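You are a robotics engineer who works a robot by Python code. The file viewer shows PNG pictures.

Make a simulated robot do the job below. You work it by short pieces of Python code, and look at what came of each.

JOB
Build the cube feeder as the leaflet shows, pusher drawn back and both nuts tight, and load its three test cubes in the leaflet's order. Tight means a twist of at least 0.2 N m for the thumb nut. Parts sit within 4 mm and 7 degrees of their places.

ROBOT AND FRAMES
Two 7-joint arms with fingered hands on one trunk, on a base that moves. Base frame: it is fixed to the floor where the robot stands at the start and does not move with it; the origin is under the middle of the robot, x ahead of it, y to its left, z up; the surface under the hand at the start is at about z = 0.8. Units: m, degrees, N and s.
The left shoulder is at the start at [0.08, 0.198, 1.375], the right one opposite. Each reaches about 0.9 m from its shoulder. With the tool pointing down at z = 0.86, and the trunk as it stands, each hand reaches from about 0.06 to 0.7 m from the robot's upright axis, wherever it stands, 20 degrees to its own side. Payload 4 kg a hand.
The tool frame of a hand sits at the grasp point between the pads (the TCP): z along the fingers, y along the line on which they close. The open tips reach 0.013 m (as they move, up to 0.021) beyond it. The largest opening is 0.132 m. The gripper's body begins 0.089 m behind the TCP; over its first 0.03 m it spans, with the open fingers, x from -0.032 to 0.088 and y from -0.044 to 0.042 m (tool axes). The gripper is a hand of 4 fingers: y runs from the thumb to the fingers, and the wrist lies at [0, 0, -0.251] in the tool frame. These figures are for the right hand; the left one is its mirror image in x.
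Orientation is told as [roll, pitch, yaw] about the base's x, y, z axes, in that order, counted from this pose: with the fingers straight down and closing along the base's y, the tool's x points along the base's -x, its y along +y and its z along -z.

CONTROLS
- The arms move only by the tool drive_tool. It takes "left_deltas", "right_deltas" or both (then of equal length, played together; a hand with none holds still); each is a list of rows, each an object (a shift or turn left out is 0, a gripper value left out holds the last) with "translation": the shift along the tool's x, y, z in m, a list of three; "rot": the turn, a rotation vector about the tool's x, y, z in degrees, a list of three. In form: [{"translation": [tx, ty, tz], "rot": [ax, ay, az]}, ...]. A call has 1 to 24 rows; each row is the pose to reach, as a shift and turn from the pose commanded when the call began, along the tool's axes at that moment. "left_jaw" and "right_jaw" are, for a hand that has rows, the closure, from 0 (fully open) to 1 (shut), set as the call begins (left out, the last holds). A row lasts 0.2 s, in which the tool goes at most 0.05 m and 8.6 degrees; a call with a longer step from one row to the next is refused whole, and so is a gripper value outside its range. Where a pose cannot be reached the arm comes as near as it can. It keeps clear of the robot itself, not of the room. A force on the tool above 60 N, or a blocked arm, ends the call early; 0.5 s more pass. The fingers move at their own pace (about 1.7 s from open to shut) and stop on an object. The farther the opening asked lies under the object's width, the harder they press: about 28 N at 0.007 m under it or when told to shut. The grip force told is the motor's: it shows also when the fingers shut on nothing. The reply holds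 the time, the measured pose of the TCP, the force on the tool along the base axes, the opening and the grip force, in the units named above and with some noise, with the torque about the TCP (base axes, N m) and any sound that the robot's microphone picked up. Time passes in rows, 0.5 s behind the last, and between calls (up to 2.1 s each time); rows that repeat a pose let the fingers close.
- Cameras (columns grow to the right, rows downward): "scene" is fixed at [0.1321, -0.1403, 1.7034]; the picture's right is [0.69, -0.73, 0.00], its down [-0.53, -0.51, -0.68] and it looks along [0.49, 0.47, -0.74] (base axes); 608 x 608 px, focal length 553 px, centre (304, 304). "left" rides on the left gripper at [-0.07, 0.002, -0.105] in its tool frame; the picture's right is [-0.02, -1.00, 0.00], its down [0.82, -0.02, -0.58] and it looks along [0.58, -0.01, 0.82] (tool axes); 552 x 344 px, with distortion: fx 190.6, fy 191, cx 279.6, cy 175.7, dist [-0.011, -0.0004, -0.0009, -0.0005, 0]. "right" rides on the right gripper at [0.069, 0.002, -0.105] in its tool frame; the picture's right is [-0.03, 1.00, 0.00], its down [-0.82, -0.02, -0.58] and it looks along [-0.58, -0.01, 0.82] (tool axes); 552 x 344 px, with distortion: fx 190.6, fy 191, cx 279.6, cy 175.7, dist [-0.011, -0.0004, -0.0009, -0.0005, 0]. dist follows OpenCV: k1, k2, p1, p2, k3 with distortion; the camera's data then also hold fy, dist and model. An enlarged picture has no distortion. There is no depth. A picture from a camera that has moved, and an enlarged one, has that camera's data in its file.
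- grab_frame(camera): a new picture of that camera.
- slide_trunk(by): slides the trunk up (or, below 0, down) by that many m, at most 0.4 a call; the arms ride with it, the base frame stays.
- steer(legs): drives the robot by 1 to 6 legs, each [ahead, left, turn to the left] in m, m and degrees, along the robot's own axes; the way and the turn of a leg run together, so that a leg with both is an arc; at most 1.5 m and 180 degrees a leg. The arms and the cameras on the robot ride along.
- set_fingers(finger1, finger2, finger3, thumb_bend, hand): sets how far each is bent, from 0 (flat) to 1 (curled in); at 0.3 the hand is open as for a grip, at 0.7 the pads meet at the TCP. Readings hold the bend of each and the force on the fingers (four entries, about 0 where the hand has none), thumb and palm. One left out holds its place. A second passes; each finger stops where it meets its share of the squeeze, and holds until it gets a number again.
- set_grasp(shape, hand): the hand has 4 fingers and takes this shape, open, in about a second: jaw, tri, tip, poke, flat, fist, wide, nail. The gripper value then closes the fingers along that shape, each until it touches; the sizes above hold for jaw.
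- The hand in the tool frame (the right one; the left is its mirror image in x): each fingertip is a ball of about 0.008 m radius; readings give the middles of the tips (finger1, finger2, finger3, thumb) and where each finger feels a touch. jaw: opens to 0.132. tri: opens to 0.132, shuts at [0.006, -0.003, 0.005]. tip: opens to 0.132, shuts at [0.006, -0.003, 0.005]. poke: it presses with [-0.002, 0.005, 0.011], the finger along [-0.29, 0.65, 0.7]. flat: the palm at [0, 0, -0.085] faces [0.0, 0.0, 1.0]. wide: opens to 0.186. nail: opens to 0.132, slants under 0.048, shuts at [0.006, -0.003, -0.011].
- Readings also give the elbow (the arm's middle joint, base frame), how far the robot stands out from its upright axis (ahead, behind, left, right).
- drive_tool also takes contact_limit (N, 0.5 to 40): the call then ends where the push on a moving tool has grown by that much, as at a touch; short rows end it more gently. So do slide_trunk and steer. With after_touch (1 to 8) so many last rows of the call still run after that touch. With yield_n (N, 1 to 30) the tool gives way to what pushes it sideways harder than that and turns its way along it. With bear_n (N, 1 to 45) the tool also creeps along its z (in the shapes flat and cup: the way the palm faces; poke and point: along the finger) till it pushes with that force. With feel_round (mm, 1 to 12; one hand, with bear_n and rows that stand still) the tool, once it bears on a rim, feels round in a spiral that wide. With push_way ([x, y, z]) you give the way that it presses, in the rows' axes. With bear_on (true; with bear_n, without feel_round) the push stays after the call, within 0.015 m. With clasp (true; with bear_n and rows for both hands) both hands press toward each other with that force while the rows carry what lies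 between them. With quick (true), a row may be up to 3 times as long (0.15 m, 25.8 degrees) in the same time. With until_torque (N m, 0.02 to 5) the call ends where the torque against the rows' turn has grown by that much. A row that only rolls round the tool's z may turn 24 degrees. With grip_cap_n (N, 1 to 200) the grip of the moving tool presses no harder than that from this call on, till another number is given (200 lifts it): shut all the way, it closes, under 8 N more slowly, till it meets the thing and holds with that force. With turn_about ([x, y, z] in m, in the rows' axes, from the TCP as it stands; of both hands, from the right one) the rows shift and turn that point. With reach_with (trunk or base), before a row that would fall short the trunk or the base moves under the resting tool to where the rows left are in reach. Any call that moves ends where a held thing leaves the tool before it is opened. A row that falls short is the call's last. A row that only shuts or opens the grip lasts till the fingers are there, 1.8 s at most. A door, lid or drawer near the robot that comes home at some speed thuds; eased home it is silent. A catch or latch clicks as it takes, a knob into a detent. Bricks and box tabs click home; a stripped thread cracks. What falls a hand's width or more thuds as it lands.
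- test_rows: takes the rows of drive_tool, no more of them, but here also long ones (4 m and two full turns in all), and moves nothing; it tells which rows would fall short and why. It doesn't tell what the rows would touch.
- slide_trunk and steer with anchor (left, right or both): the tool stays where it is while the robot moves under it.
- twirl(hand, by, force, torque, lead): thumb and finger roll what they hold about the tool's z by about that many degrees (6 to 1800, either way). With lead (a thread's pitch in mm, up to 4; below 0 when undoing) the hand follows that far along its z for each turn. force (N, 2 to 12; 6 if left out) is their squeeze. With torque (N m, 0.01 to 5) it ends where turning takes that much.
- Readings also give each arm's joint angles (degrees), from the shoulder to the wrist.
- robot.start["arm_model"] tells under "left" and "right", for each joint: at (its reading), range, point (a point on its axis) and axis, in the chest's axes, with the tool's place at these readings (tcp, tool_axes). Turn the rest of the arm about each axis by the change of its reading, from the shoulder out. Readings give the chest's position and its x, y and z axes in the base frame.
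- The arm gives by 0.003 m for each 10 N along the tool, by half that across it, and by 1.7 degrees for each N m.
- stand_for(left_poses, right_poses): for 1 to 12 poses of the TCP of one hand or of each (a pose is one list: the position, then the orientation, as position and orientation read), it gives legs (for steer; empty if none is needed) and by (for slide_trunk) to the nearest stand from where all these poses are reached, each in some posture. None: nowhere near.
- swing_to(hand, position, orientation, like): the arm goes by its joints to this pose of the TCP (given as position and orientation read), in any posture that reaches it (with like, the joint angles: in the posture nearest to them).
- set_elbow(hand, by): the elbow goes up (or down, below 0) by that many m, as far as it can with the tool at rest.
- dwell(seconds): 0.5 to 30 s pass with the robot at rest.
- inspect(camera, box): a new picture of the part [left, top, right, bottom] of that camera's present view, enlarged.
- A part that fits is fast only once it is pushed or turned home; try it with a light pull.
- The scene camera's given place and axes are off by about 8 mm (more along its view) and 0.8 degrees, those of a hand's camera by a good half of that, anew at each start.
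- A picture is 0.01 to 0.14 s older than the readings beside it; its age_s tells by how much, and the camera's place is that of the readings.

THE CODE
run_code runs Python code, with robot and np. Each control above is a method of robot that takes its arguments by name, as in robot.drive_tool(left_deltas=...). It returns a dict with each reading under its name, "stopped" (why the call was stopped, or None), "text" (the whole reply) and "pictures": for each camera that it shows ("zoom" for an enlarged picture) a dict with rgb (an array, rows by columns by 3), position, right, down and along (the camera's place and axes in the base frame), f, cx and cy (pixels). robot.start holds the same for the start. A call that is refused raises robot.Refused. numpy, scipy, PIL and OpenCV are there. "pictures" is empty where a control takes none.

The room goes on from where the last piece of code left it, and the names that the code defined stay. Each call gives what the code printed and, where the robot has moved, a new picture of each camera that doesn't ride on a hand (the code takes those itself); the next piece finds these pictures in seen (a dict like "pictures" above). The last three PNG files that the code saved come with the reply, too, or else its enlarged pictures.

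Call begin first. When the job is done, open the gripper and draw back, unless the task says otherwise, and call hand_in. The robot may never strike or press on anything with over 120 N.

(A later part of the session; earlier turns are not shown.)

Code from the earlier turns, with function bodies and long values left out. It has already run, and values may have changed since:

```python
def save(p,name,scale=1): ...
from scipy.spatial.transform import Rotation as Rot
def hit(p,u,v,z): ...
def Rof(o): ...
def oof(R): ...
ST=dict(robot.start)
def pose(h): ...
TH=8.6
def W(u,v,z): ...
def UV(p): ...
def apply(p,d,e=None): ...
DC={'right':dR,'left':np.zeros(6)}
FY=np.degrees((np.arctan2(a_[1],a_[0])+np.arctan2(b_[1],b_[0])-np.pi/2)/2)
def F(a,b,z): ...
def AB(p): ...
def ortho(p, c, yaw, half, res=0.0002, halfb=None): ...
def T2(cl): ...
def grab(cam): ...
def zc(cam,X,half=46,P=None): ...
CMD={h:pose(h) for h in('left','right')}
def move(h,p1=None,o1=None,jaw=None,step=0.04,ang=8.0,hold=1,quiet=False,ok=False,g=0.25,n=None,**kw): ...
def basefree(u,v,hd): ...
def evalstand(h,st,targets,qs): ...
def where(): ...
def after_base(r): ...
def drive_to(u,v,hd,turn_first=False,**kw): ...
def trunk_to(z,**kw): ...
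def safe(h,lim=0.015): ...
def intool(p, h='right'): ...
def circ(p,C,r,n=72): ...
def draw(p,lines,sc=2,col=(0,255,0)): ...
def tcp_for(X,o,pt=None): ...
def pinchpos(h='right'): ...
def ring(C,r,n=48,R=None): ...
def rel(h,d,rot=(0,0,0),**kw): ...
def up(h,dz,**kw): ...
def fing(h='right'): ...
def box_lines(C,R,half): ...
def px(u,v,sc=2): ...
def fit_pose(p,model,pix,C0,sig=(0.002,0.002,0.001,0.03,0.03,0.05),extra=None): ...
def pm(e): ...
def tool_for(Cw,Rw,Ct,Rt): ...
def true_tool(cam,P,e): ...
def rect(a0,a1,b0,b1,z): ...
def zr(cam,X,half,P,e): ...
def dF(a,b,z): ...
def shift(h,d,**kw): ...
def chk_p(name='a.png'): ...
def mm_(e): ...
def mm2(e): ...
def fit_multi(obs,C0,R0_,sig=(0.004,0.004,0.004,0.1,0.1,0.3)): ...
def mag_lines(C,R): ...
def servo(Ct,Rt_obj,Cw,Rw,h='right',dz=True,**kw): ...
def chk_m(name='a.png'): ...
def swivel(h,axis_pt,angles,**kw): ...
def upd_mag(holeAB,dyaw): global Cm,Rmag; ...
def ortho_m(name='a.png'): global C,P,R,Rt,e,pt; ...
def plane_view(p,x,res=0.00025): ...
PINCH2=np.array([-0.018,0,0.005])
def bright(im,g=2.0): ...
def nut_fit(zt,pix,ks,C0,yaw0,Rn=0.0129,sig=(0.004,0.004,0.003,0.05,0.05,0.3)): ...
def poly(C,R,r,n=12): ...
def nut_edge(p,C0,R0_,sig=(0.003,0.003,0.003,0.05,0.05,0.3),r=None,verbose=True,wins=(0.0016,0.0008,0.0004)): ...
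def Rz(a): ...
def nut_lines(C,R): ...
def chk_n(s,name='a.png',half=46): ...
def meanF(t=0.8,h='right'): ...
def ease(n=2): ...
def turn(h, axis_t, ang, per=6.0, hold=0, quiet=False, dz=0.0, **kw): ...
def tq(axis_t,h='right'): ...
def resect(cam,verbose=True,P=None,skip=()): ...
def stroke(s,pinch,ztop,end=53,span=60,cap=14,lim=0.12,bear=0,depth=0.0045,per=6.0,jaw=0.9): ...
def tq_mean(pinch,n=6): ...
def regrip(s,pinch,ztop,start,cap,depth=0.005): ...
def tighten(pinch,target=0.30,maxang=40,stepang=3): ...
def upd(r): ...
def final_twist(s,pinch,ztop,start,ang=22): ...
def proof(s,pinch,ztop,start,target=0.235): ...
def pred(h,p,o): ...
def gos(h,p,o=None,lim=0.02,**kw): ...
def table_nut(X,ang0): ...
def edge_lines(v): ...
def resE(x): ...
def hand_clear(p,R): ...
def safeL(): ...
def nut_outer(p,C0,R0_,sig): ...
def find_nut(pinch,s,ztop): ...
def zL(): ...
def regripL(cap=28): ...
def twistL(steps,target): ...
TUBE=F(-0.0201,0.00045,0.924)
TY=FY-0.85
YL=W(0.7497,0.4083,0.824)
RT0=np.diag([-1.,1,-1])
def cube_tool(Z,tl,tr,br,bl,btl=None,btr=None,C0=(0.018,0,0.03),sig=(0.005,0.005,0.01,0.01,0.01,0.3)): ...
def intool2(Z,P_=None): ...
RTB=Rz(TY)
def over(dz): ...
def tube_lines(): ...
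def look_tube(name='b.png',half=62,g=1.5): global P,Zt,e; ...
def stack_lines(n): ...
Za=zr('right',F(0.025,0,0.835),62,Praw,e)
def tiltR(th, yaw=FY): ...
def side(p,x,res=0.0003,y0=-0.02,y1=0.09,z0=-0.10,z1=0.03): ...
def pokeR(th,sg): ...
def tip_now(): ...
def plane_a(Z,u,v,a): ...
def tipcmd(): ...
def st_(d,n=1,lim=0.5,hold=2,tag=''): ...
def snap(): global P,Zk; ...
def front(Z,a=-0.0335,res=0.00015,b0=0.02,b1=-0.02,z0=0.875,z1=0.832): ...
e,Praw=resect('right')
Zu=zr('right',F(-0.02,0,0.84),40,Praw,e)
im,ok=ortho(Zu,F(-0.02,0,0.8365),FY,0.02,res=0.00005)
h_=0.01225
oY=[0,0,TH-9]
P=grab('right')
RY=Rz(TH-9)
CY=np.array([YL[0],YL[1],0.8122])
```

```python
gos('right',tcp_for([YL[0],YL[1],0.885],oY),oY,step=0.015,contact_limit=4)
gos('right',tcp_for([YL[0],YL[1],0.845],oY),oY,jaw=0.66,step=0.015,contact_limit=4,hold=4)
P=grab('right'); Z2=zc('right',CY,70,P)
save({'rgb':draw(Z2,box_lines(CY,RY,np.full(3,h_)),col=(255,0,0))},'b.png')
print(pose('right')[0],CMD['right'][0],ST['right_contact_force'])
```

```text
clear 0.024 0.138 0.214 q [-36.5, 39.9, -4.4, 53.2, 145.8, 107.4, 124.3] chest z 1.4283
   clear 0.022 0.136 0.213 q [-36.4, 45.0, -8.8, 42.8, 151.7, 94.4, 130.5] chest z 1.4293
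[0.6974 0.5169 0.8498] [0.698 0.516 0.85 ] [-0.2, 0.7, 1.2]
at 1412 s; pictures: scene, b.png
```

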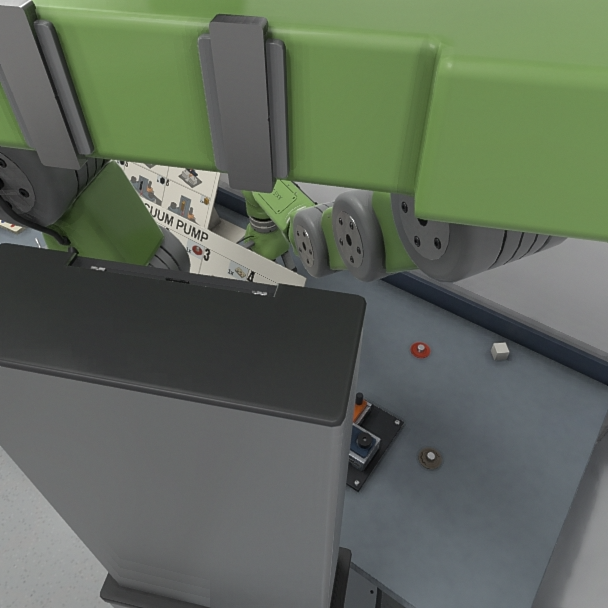

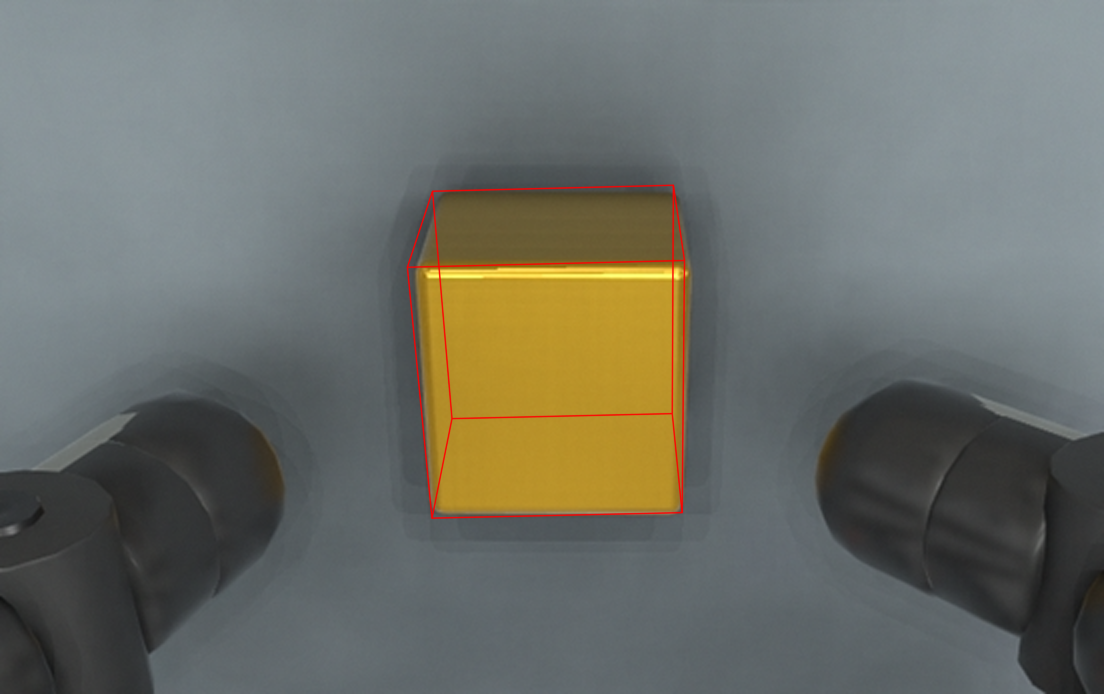

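```python
Ct,Rt=cube_tool(Z2,(416,268),(692,265),(685,513),(437,515),(439,195),(676,192))
print(Ct, Rot.from_matrix(Rt@RT0.T).as_rotvec(degrees=True))
p=CMD['right'][0]+CMD['right'][1]@np.array([Ct[0]-0.0183,Ct[1]+0.0003,0]); p[2]=0.8248
r=gos('right',p,step=0.006,contact_limit=4,hold=2,lim=0.015)
print(pose('right')[0],ST['right_contact_force'])
r=move('right',jaw=0.9,grip_cap_n=14,hold=7); fing(); print(ST['right_touch'])
p=CMD['right'][0].copy()
gos('right',p+[0,0,0.025],step=0.008,lim=0.015)
fing()
P=grab('right'); pt,Rr=pose('right'); Z3=zc('right',pt+Rr@np.array([0.018,0,0.011]),62,P)
save({'rgb':draw(Z3,[])},'b.png')
```

```text
fit C [ 0.0177 -0.0007  0.0394] zyx [ 179.44    0.34 -179.65] sd [0.23 0.09 0.64] [0.35 0.35 0.31] res [ 0.6  0.1 -0.8 -0.1 -0.4  0.2  0.   0.7  0.2 -0.4  0.5 -0.4]
[ 0.0177 -0.0007  0.0394] [ 0.3522 -0.3413  0.5611]
   clear 0.028 0.137 0.213 q [-36.5, 51.8, -12.4, 30.0, 156.5, 82.1, 135.4] chest z 1.4293
[0.6972 0.5169 0.8255] [-0.1, 0.7, -0.7]
right t 1415.8 stop None pos [0.6977, 0.517, 0.8251] ori [-0.2, -0.1, -0.6] F [0.5, 0.0, 0.7] M [0.04, -0.02, -0.02] w 0.0173 g 14.1
    right joints allow a turn about the tool's z of: [30.0, -310.0]
   fingers [13.6, 0.0, 0.0, 0.0, 13.5, 0.0] [0.64, 0.72, 0.72, 0.64] [[0.018, 0.0174, 0.005], [-0.0177, 0.0056, -0.0001], [-0.0176, -0.0051, 0.0012], [0.018, -0.0167, 0.0056]] w 0.0173 g 14.1
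[[0.0182, 0.0133, 0.0043], None, None, [0.0184, -0.0123, 0.0046]]
   clear 0.021 0.137 0.213 q [-36.5, 44.7, -8.5, 42.9, 151.6, 94.4, 130.6] chest z 1.4293
   fingers [13.4, 0.0, 0.0, 0.0, 13.5, 0.0] [0.64, 0.72, 0.72, 0.64] [[0.018, 0.0174, 0.005], [-0.0177, 0.0056, -0.0001], [-0.0176, -0.0051, 0.0012], [0.018, -0.0167, 0.0056]] w 0.0173 g 14.1
at 1417 s; pictures: scene, b.png
```

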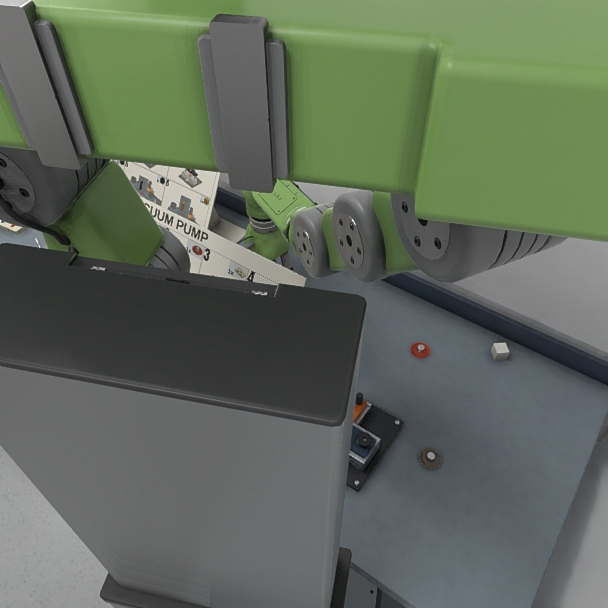

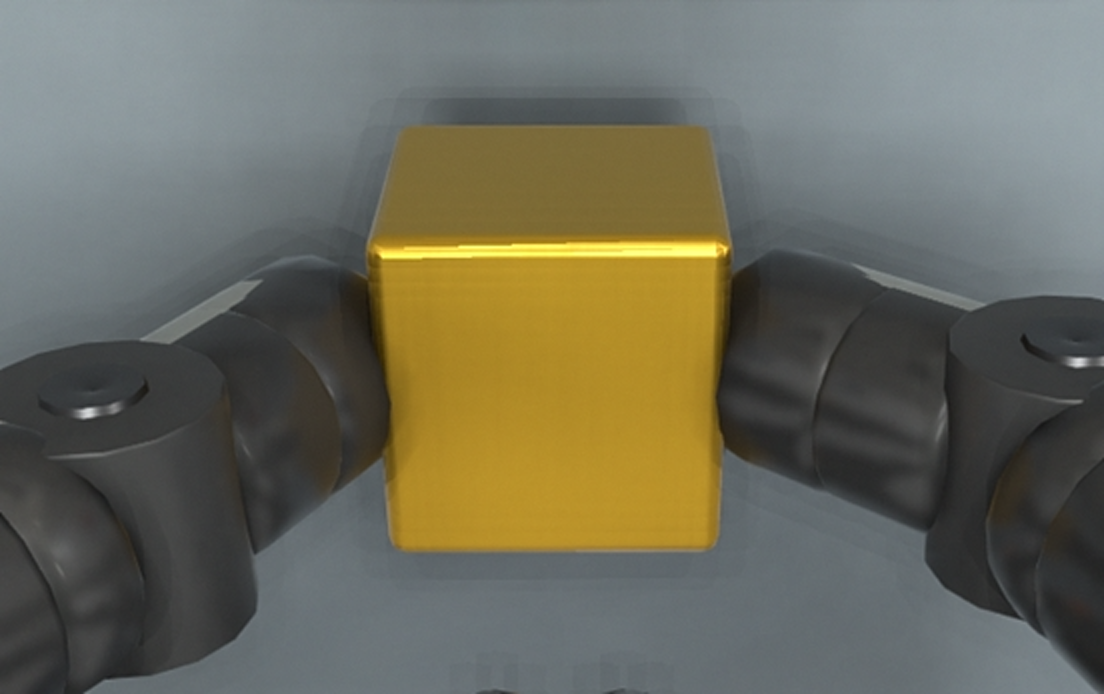

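```python
Ct,Rt=cube_tool(Z3,(366,244),(734,242),(718,552),(393,552),(399,126),(709,125),C0=(0.018,0,0.012),sig=(0.005,0.005,0.005,0.05,0.05,0.3))
print(Ct, Rot.from_matrix(Rt@RT0.T).as_rotvec(degrees=True))
gos('right',W(0.78,0.398,0.89),oY,step=0.015,lim=0.015)
gos('right',W(0.80,0.385,0.94),oY,step=0.02)
for p in [W(0.82,0.32,0.99),W(0.83,0.21,1.0),W(0.81,0.12,1.0),W(0.72,0.04,1.0),W(0.65,0.01,1.0)]:
    gos('right',p,oY,step=0.03)
fing()
drive_to(where()[0],where()[1],0,anchor='right'); safe('right'); print(UV(pose('right')[0]),UV(pose('left')[0]))
drive_to(0.185,0.102,0); safe('right'); fing(); print(UV(pose('right')[0]))
```

```text
fit C [0.0175 0.0002 0.014 ] zyx [ 178.87   -0.16 -179.51] sd [0.18 0.07 0.4 ] [0.34 0.34 0.26] res [ 0.9 -0.4 -0.8 -0.1 -0.4  0.2  0.2  1.  -0.  -0.3  0.2 -0.3]
[0.0175 0.0002 0.014 ] [0.4913 0.1531 1.1299]
   clear 0.028 0.123 0.213 q [-34.7, 39.3, -3.4, 52.9, 145.6, 107.7, 122.8] chest z 1.4293
   clear 0.047 0.103 0.213 q [-32.1, 35.5, 2.7, 60.2, 138.2, 121.7, 112.7] chest z 1.4293
   clear 0.063 0.084 0.212 q [-26.1, 23.9, 14.6, 72.3, 123.7, 143.3, 92.1] chest z 1.4286
   clear 0.091 0.076 0.212 q [-15.7, 4.5, 31.0, 81.3, 110.8, 158.7, 68.5] chest z 1.4286
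   clear 0.1 0.096 0.191 q [-6.4, -13.9, 44.1, 88.0, 106.2, 163.7, 54.6] chest z 1.4286
   clear 0.132 0.181 0.17 q [-0.1, -38.4, 48.3, 108.2, 106.6, 163.3, 48.6] chest z 1.4297
   clear 0.14 0.253 0.16 q [-1.1, -48.0, 38.0, 126.9, 109.9, 159.5, 53.4] chest z 1.4297
   fingers [13.5, 0.0, 0.0, 0.1, 13.5, 0.0] [0.64, 0.72, 0.72, 0.64] [[0.018, 0.0174, 0.005], [-0.0177, 0.0056, -0.0001], [-0.0176, -0.0051, 0.0012], [0.018, -0.0167, 0.0056]] w 0.017 g 14.1
stand [ 0.343  0.091 -0.2    1.43 ] stop None []
   clear 0.138 0.252 0.119 q [-27.3, -36.4, 48.3, 106.6, 105.3, 164.8, 51.4] chest z 1.4299
[0.6497 0.0108 1.0005] [0.4416 0.6665 0.9391]
stand [0.185 0.098 0.1   1.429] stop None []
   clear 0.16 0.415 0.129 q [-27.2, -36.5, 48.2, 106.7, 105.3, 164.8, 51.4] chest z 1.4291
   fingers [13.7, 0.0, 0.0, 0.0, 13.8, 0.0] [0.64, 0.72, 0.72, 0.65] [[0.018, 0.0174, 0.005], [-0.0177, 0.0056, -0.0001], [-0.0176, -0.0051, 0.0012], [0.018, -0.0167, 0.0056]] w 0.0167 g 13.8
[0.4886 0.0217 0.9996]
at 1434 s; pictures: scene
```

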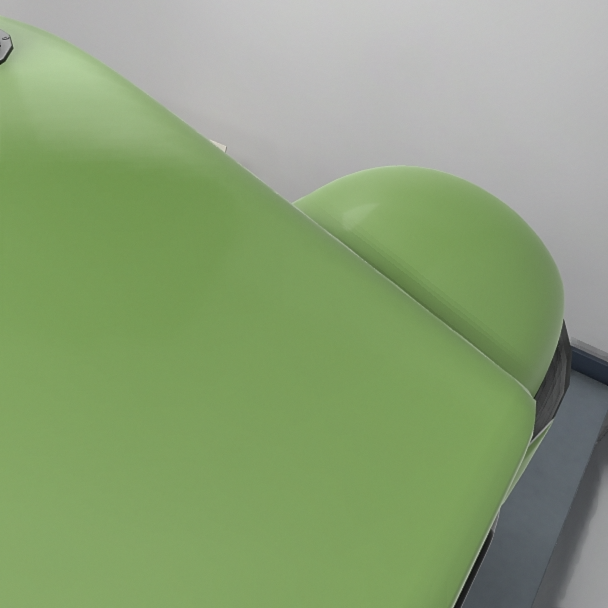

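```python
def look_tube(name='b.png',half=62,g=1.3,col=(0,255,0)):
    global P,e,Zt
    e,Praw=resect('right'); pt,Rr=true_tool('right',Praw,e); P=apply(Praw,DC['right'],e)
    print('obj',AB(pt+Rr@Ct),oof(Rr@Rt).round(2),'tube',AB(TUBE),TY)
    Zt=zr('right',TUBE+[0,0,0.008],half,Praw,e)
    im=draw({**Zt,'rgb':bright(Zt['rgb'],g)},tube_lines()+box_lines(pt+Rr@Ct,Rr@Rt,np.full(3,h_)),col=col)
    save({'rgb':im},name)
TG=TUBE+dF(0,-0.0002,0)
p,R=tool_for(TG+[0,0,h_+0.05],RTB,Ct,Rt); gos('right',p,R,step=0.02)
p,R=tool_for(TG+[0,0,h_+0.025],RTB,Ct,Rt); gos('right',p,R,step=0.01,contact_limit=4,hold=2)
servo(Ct,Rt,TG+[0,0,h_+0.010],RTB,contact_limit=3)
servo(Ct,Rt,TG+[0,0,h_+0.003],RTB,contact_limit=3)
look_tube(col=(255,0,0)); fing()
```

```text
clear 0.073 0.339 0.15 q [-30.8, -16.5, 45.6, 89.1, 107.7, 162.3, 48.1] chest z 1.4291
   clear 0.069 0.337 0.157 q [-30.6, -12.4, 35.3, 93.3, 114.0, 155.4, 54.2] chest z 1.4291
   resect [0, 1] mm [-0.35 -0.29  0.43] deg [-0.02  0.02  0.02] cost 0.5
   obj [-0.0188 -0.0006  0.9611] [ 179.81    0.06 -172.22] err mm [ -1.4   0.6 -14.8]
   resect [0, 1] mm [-0.31  0.2  -0.25] deg [ 0.01  0.02 -0.05] cost 0.5
   obj [-0.0202  0.      0.9464] [-179.92    0.05 -172.19] err mm [ 0.1  0.2 -7.1]
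   resect [0, 1] mm [-0.14 -0.04  0.39] deg [-0.    0.01  0.06] cost 0.5
obj [-0.0198 -0.      0.9392] [-179.92    0.06 -172.24] tube [-0.0201  0.0004  0.924 ] 7.76058498654856
   fingers [13.7, 0.0, 0.0, 0.1, 13.7, 0.0] [0.64, 0.72, 0.72, 0.65] [[0.018, 0.0174, 0.005], [-0.0177, 0.0056, -0.0001], [-0.0176, -0.0051, 0.0012], [0.018, -0.0167, 0.0056]] w 0.0167 g 14.3
at 1440 s; pictures: scene, b.png
```

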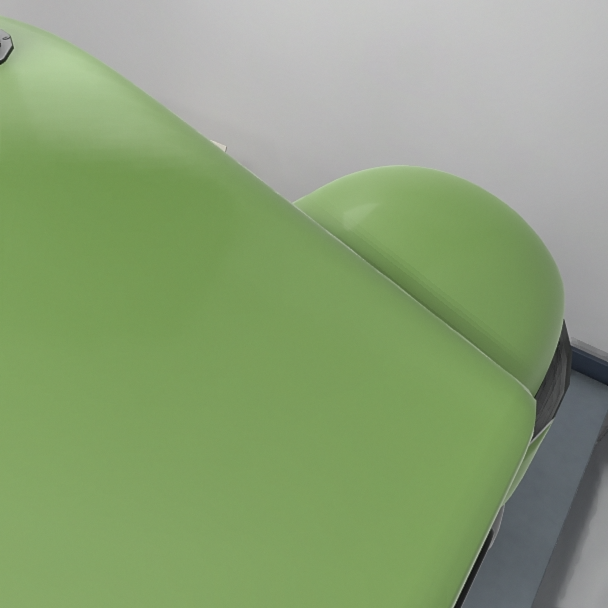

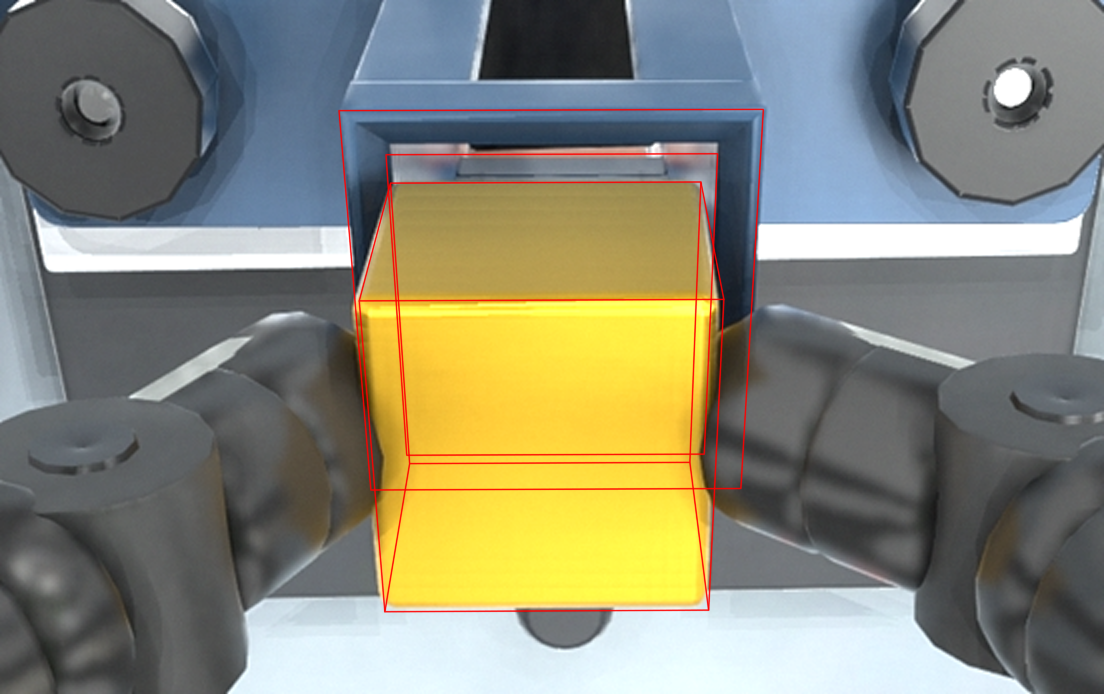

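```python
r=move('right',CMD['right'][0]+dF(-0.0002,0.0002,-0.012),step=0.002,hold=3,contact_limit=2,ok=True,g=0)
look_tube(col=(255,0,0)); fing(); print(ST['right_mean force'])
```

```text
right t 1442.3 stop None pos [0.5472, 0.1679, 0.9413] ori [0.3, -0.3, 8.8] F [0.3, -0.4, -1.2] M [-0.01, -0.01, 0.0] w 0.0167 g 14.0
    right joints allow a turn about the tool's z of: [110.0, -250.0]
   resect [0, 1] mm [ 0.12 -0.78 -0.08] deg [-0.05 -0.01  0.01] cost 0.8
obj [-0.02    0.0006  0.9273] [-179.92    0.1  -172.22] tube [-0.0201  0.0004  0.924 ] 7.76058498654856
   fingers [13.7, 0.0, 0.0, 0.0, 13.6, 0.0] [0.64, 0.72, 0.72, 0.65] [[0.018, 0.0174, 0.005], [-0.0177, 0.0056, -0.0001], [-0.0176, -0.0051, 0.0012], [0.018, -0.0167, 0.0056]] w 0.0167 g 14.0
[-0.02, -0.02, -1.29]
at 1442 s; pictures: scene, b.png
```

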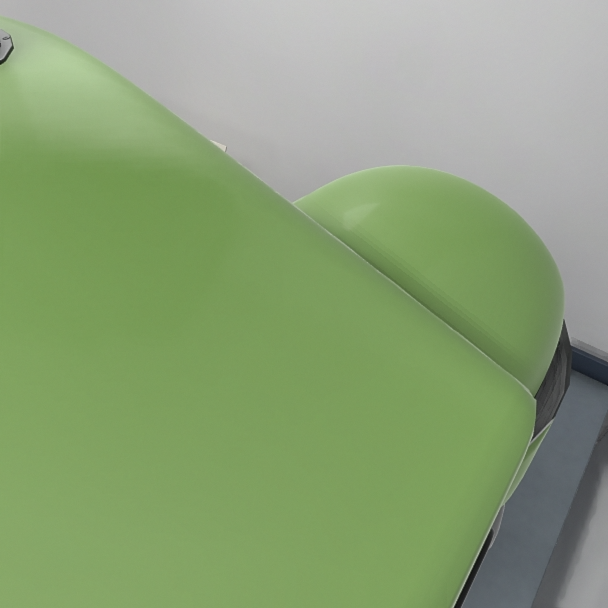

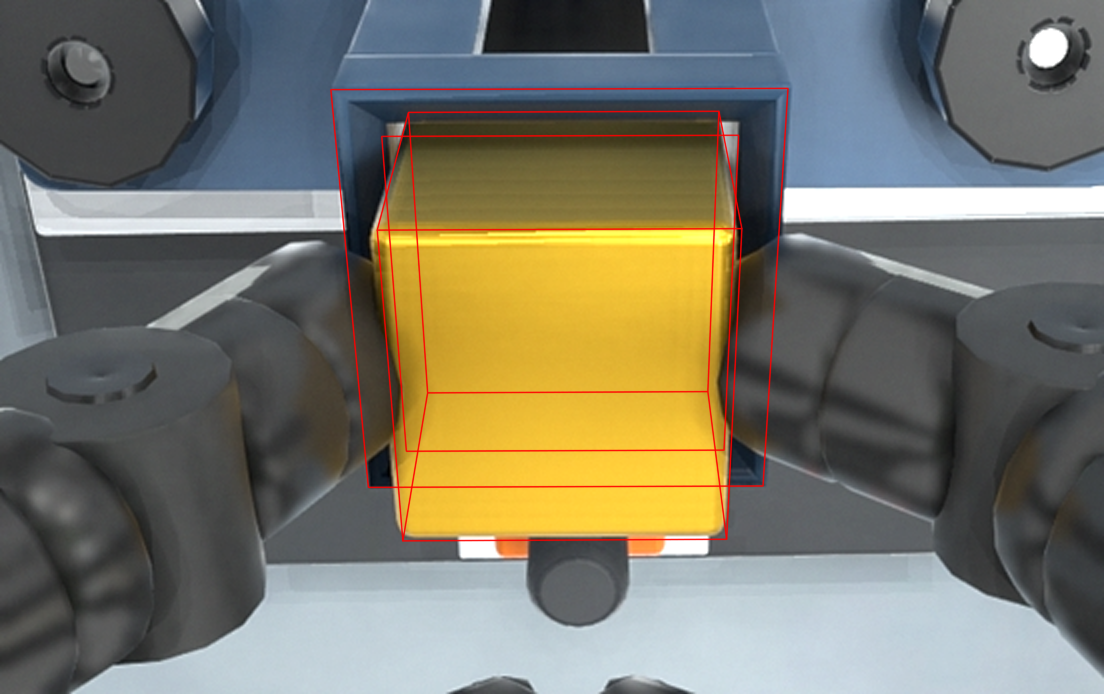

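```python
r=move('right',jaw=0.70,hold=6,ok=True,g=0); print([l for l in r['text'].split('\n') if 'sound' in l or 'heard' in l])
def stack_lines(n):
    L=[]
    for k in range(n): L+=box_lines(np.r_[TUBE[:2],0.812+h_+2*h_*k],RTB,np.full(3,h_))
    return L
def check_stack(n):
    global Zu,Za
    gos('right',F(0.051,-0.004,0.965),[0,0,FY],jaw=0.4,step=0.02,hold=3)
    e,Praw=resect('right'); Zu=zr('right',F(-0.02,0,0.86),44,Praw,e)
    im,ok=ortho(Zu,F(-0.02,0,0.812+2*h_*n),FY,0.02,res=0.00007); save({'rgb':im},'a.png')
    gos('right',F(-0.10,0,0.965),[0,0,FY],step=0.03)
    gos('right',F(-0.135,0,0.93),[0,0,FY],step=0.02,hold=3,contact_limit=4)
    e,Praw=resect('right'); Za=zr('right',F(-0.025,0,0.85),62,Praw,e)
    save({'rgb':draw({**Za,'rgb':bright(Za['rgb'],1.3)},stack_lines(n))},'b.png')
move('right',CMD['right'][0]+[0,0,0.025],step=0.008,quiet=True,contact_limit=4)
check_stack(2)
```

```text
right t 1444.9 stop None pos [0.5471, 0.1679, 0.9416] ori [0.3, -0.3, 8.8] F [0.1, 0.5, 0.6] M [0.04, -0.01, 0.0] w 0.0387 g 0.0
    right joints allow a turn about the tool's z of: [110.0, -250.0]
[]
   clear 0.068 0.282 0.173 q [-26.0, -1.2, 28.6, 85.9, 119.4, 149.0, 55.1] chest z 1.4291
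   resect [2, 3] mm [ 0.23 -0.08 -0.99] deg [-0.01  0.01 -0.01] cost 1.2
   clear 0.109 0.436 0.128 q [-41.6, -25.1, 32.3, 108.8, 112.5, 156.7, 64.0] chest z 1.4291
   clear 0.12 0.47 0.124 q [-46.5, -24.5, 19.8, 115.7, 122.9, 144.3, 79.3] chest z 1.4288
   resect [0, 1, 2, 3] mm [ 0.5   0.02 -0.24] deg [-0.05 -0.01  0.01] cost 1.0
at 1452 s; pictures: scene, a.png, b.png
```

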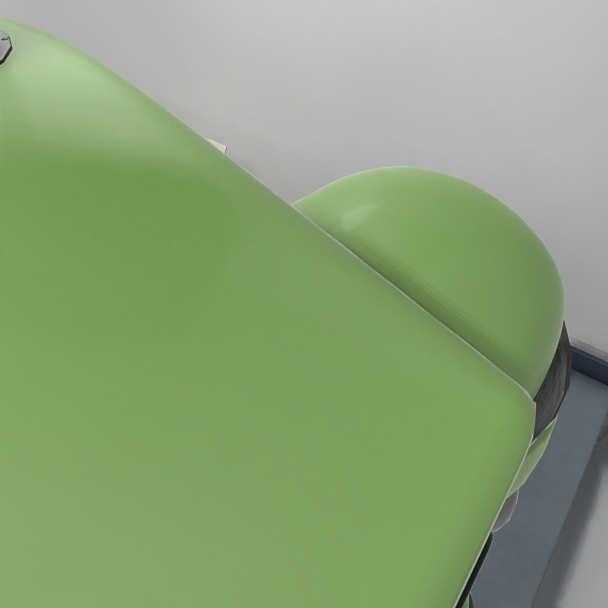

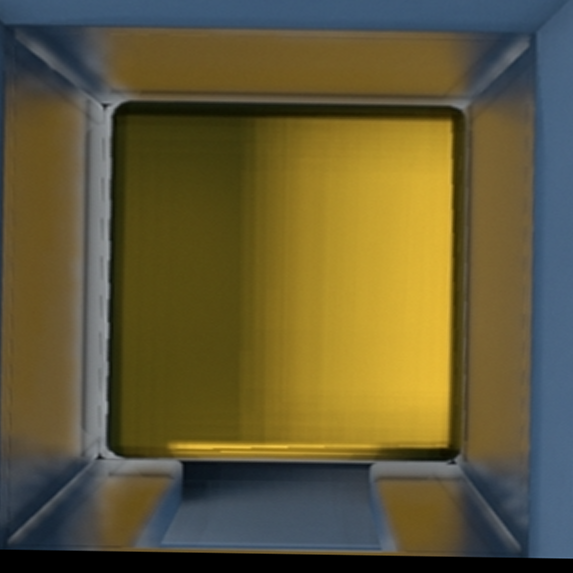

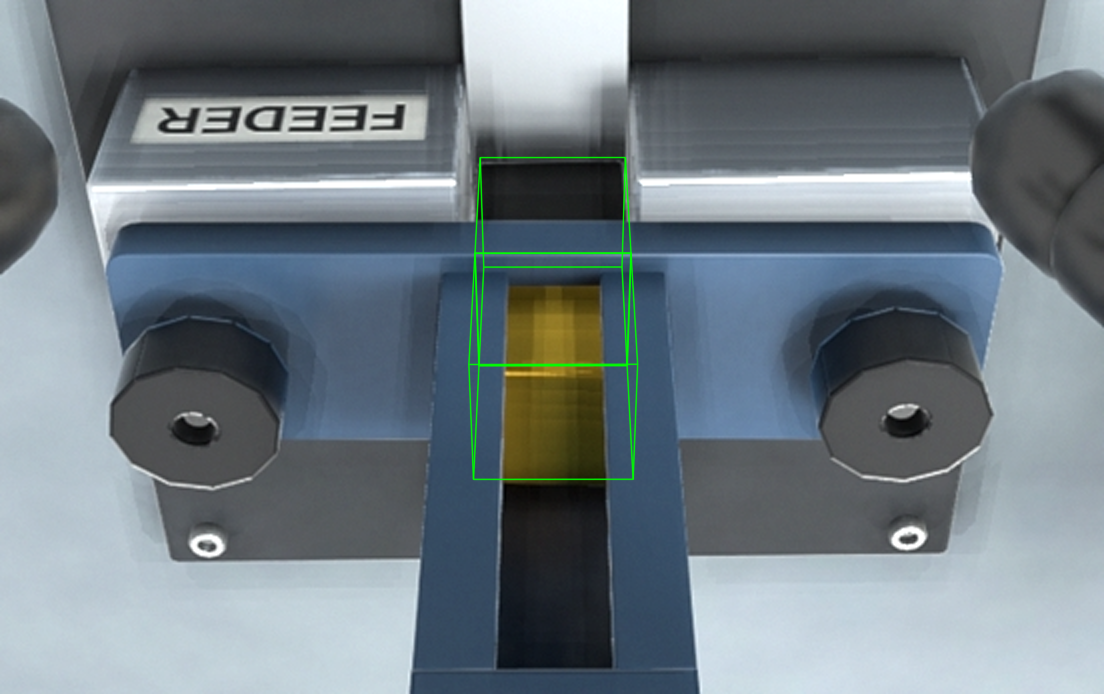

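```python
gos('right',F(-0.13,0,0.995),[0,0,FY],step=0.02)
gos('right',W(0.56,0.03,0.995),[0,0,TH+10],step=0.03)
print(basefree(0.30,0.09,0))
drive_to(0.30,0.09,0); safe('right')
WHT=W(0.8934,-0.0768,0.8125); oW=[0,0,TH+40]
for z in (0.96,0.90,0.845,0.819):
    p=tcp_for([WHT[0],WHT[1],z],oW,PINCH2); print(UV(p),pred('right',p,oW))
gos('right',W(0.78,-0.05,0.98),[0,0,TH+30],step=0.03,jaw=0.6)
gos('right',tcp_for([WHT[0],WHT[1],0.93],oW,PINCH2)+W(-0.02,0,0),oW,step=0.03,hold=3)
P=grab('right'); RW=Rz(TH+40)
save({'rgb':draw(P,box_lines(WHT,RW,np.full(3,h_)))},'a.png')
Z1=zc('right',WHT,46,P); save({'rgb':draw(Z1,box_lines(WHT,RW,np.full(3,h_)))},'b.png')
```

```text
clear 0.141 0.465 0.104 q [-45.6, -36.0, 46.9, 107.4, 104.8, 165.1, 60.8] chest z 1.4288
   clear 0.128 0.344 0.145 q [-22.9, -25.8, 52.4, 89.7, 111.4, 157.9, 34.4] chest z 1.4292
(np.float64(0.101), np.float64(0.14500000000000002))
stand [0.298 0.091 0.2   1.429] stop None []
   clear 0.132 0.228 0.137 q [-23.1, -25.8, 52.3, 89.9, 111.3, 157.9, 34.6] chest z 1.4293
[ 0.8796 -0.0884  0.965 ] (np.float64(0.0), np.float64(0.264), np.float64(0.023))
[ 0.8796 -0.0884  0.905 ] (np.float64(0.0), np.float64(0.257), np.float64(0.023))
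[ 0.8796 -0.0884  0.85  ] (np.float64(0.0), np.float64(0.253), np.float64(0.023))
[ 0.8796 -0.0884  0.824 ] (np.float64(0.0), np.float64(0.253), np.float64(0.023))
   clear 0.234 0.127 0.163 q [-7.8, -9.0, 47.0, 73.4, 122.3, 145.2, 10.0] chest z 1.4288
   clear 0.257 0.046 0.167 q [-2.0, 11.4, 30.8, 58.9, 135.6, 126.2, 7.8] chest z 1.4288
at 1461 s; pictures: scene, a.png, b.png
```

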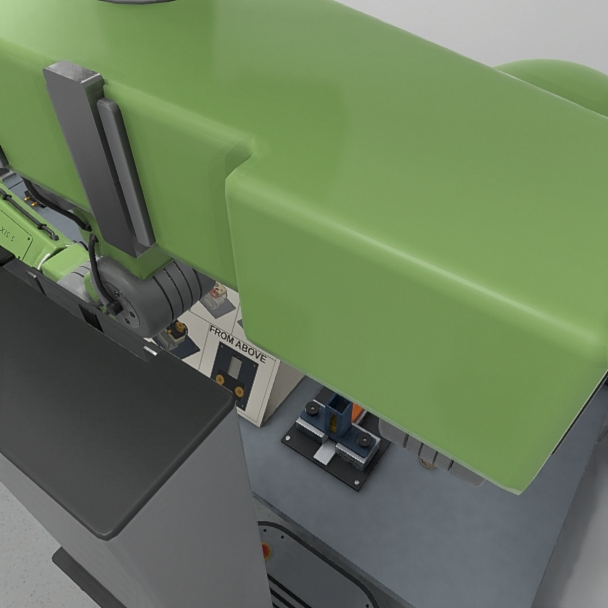

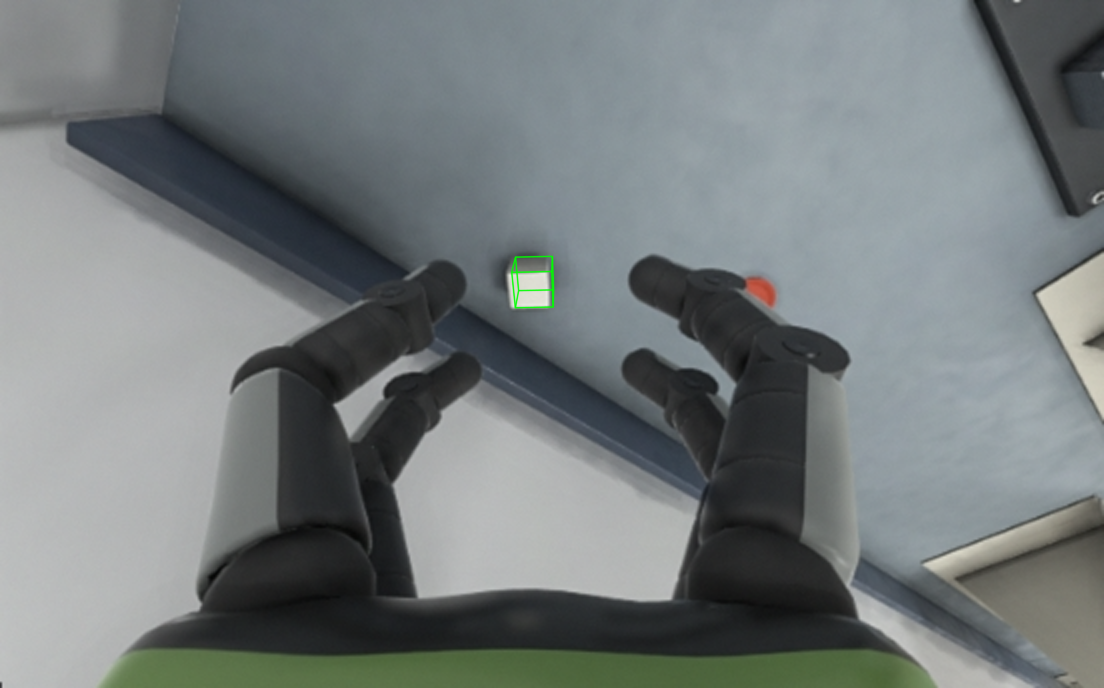

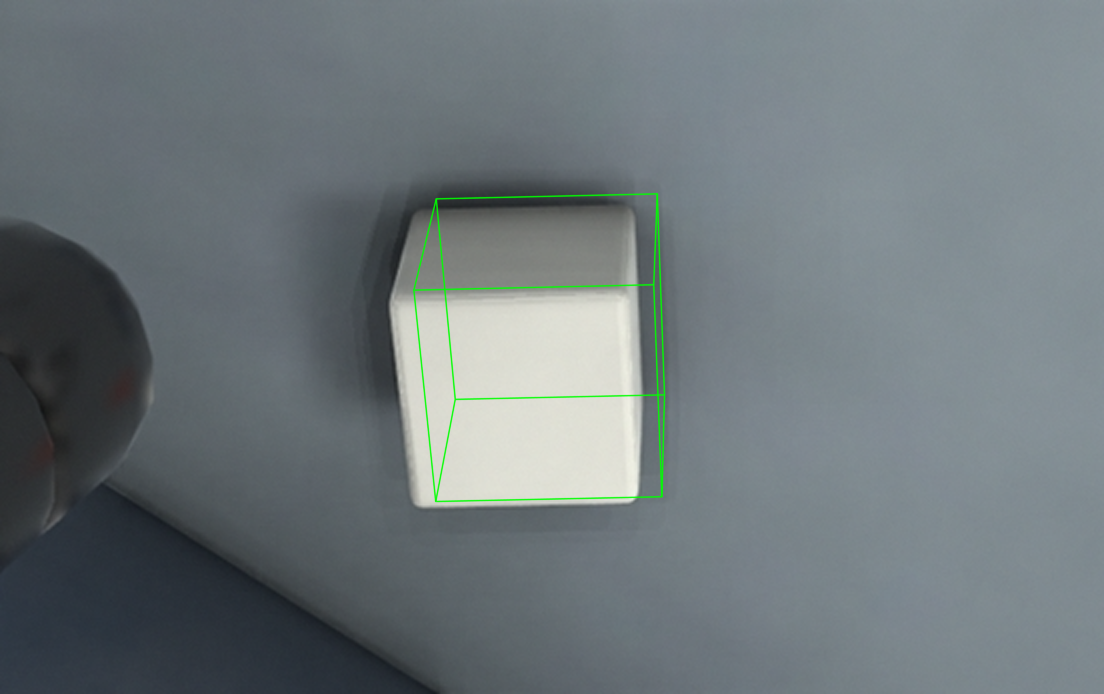

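```python
obs=[(Z1,(-h_,-h_,h_),px(389,299)),(Z1,(-h_,h_,h_),px(632,294)),(Z1,(h_,h_,h_),px(639,503)),(Z1,(h_,-h_,h_),px(414,508)),(Z1,(-h_,-h_,-h_),px(412,208)),(Z1,(-h_,h_,-h_),px(635,203))]
CW_,RW=fit_multi(obs,WHT,RW,sig=(0.004,0.004,0.0007,0.003,0.003,0.3)); print(UV(CW_))
print('rail',UV(hit(Z1,*px(110,485),0.8)),UV(hit(Z1,*px(430,687),0.8)))
yW=Rot.from_matrix(RW).as_euler('zyx',degrees=True)[0]; oW=[0,0,yW]
gos('right',tcp_for([CW_[0],CW_[1],0.89],oW,PINCH2),oW,jaw=0.70,hold=3,step=0.015,contact_limit=4)
gos('right',tcp_for([CW_[0],CW_[1],0.845],oW,PINCH2),oW,hold=3,step=0.01,contact_limit=3)
fing()
P=grab('right'); Z2=zc('right',CW_,70,P)
save({'rgb':draw(P,box_lines(CW_,RW,np.full(3,h_)))},'a.png')
save({'rgb':draw(Z2,box_lines(CW_,RW,np.full(3,h_)))},'b.png')
```

```text
fit C [0.8973 0.0567 0.8125] zyx [48.64 -0.04 -0.03] sd [0.24 0.19 0.59] [0.16 0.16 0.32] res [ 0.6 -0.1 -1.2 -0.3  0.   0.6 -0.2  0.6  1.1 -0.4 -0.2 -0.5]
[ 0.8957 -0.0781  0.8125]
rail [ 0.9459 -0.104   0.8   ] [ 0.9459 -0.0574  0.8   ]
   clear 0.259 0.021 0.164 q [-1.8, 20.8, 20.5, 51.1, 143.1, 113.0, 15.0] chest z 1.4302
   clear 0.257 0.022 0.161 q [-1.5, 24.8, 13.5, 46.2, 148.5, 101.9, 20.1] chest z 1.4302
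   fingers [0.1, 0.0, 0.0, 0.0, 0.0, 0.1] [0.58, 0.58, 0.58, 0.59] [[0.0179, 0.028, 0.0043], [-0.0176, 0.0284, 0.0066], [-0.0179, -0.0285, 0.006], [0.0181, -0.0271, 0.0062]] w 0.0381 g 0.0
at 1466 s; pictures: scene, a.png, b.png
```

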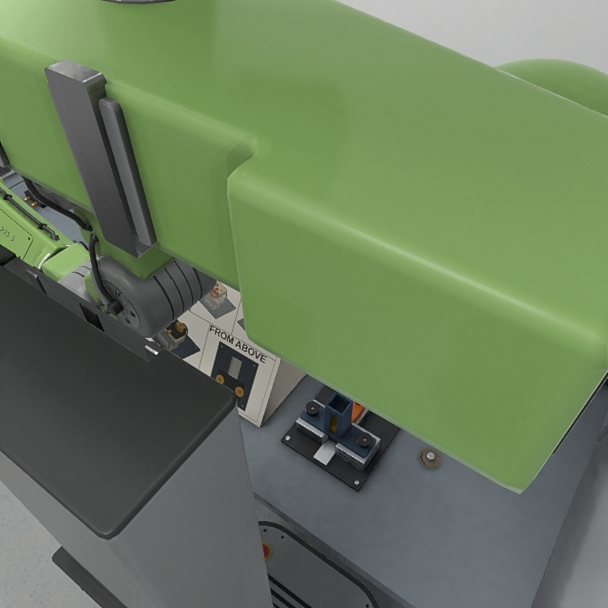

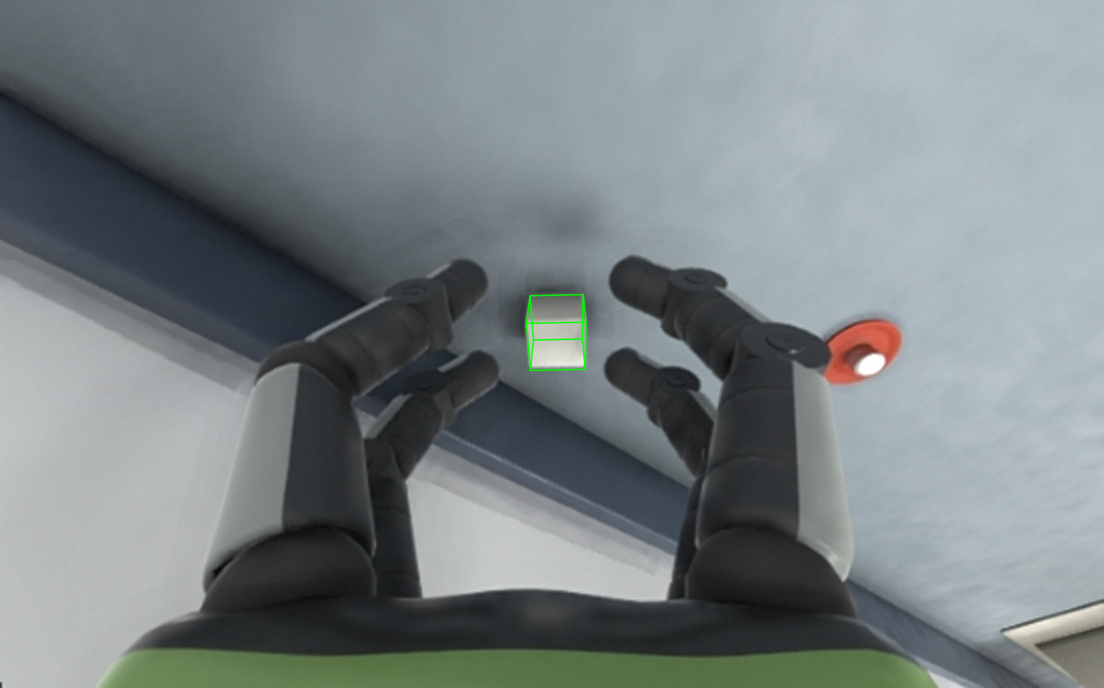

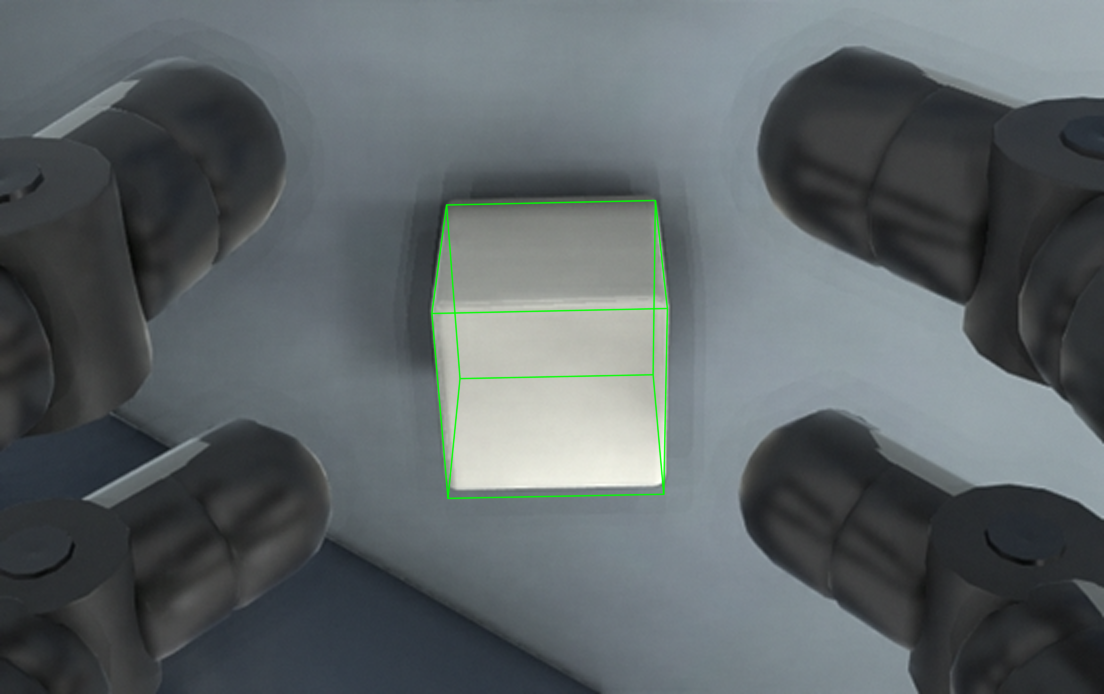

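```python
Ct,Rt=cube_tool(Z2,(431,303),(670,299),(664,486),(451,490),(448,200),(657,196),C0=(-0.018,0,0.039),sig=(0.005,0.005,0.002,0.01,0.01,0.3))
print(Ct, Rot.from_matrix(Rt@RT0.T).as_rotvec(degrees=True))
p=CMD['right'][0]+CMD['right'][1]@np.array([Ct[0]+0.0177,Ct[1]+0.0003,0]); p[2]=0.8235
r=gos('right',p,step=0.005,contact_limit=3,hold=2)
print(pose('right')[0],ST['right_contact_force']); fing()
r=move('right',jaw=0.9,grip_cap_n=14,hold=7); fing(); print(ST['right_touch'])
p=CMD['right'][0].copy()
gos('right',p+[0,0,0.025],step=0.008)
fing()
P=grab('right'); pt,Rr=pose('right'); Z3=zc('right',pt+Rr@np.array([-0.018,0,0.011]),62,P)
save({'rgb':draw(Z3,[])},'b.png')
```

```text
fit C [-0.0205  0.0011  0.0393] zyx [-179.79    0.58  179.99] sd [0.43 0.1  0.68] [0.38 0.4  0.39] res [ 1.2  0.7 -1.   0.2  0.4  0.2 -0.8  0.2  0.3 -0.6 -0.2 -0.9]
[-0.0205  0.0011  0.0393] [-0.0054 -0.5802 -0.2133]
   clear 0.254 0.021 0.165 q [-2.1, 28.9, 8.4, 41.4, 151.5, 94.0, 23.7] chest z 1.4302
[0.8866 0.0444 0.824 ] [-0.3, -0.7, 0.5]
   fingers [0.0, 0.0, 0.0, 0.0, 0.1, 0.0] [0.58, 0.58, 0.58, 0.59] [[0.0179, 0.028, 0.0043], [-0.0176, 0.0284, 0.0066], [-0.0179, -0.0285, 0.006], [0.0181, -0.0271, 0.0062]] w 0.0381 g 0.1
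right t 1470.7 stop None pos [0.8868, 0.0446, 0.8238] ori [-0.3, 0.0, 48.9] F [0.6, -0.1, 0.6] M [-0.03, -0.02, 0.0] w 0.0134 g 0.0
    right joints allow a turn about the tool's z of: [140.0, -200.0]
   fingers [0.0, 7.6, 7.9, 0.1, 0.0, 0.0] [0.66, 0.64, 0.64, 0.66] [[0.0181, 0.014, 0.0044], [-0.0189, 0.0181, 0.0062], [-0.0183, -0.0184, 0.0053], [0.0197, -0.015, 0.005]] w 0.0134 g 0.0
[None, [-0.0179, 0.0113, 0.0055], [-0.0185, -0.0131, 0.0064], None]
   clear 0.254 0.021 0.165 q [-2.1, 25.2, 13.1, 45.8, 148.4, 101.2, 20.6] chest z 1.4302
   fingers [0.0, 11.9, 11.9, 0.0, 0.0, 0.0] [0.66, 0.64, 0.64, 0.66] [[0.0181, 0.014, 0.0044], [-0.0189, 0.0181, 0.0062], [-0.0183, -0.0184, 0.0053], [0.0197, -0.015, 0.005]] w 0.0135 g 0.1
at 1472 s; pictures: scene, b.png
```

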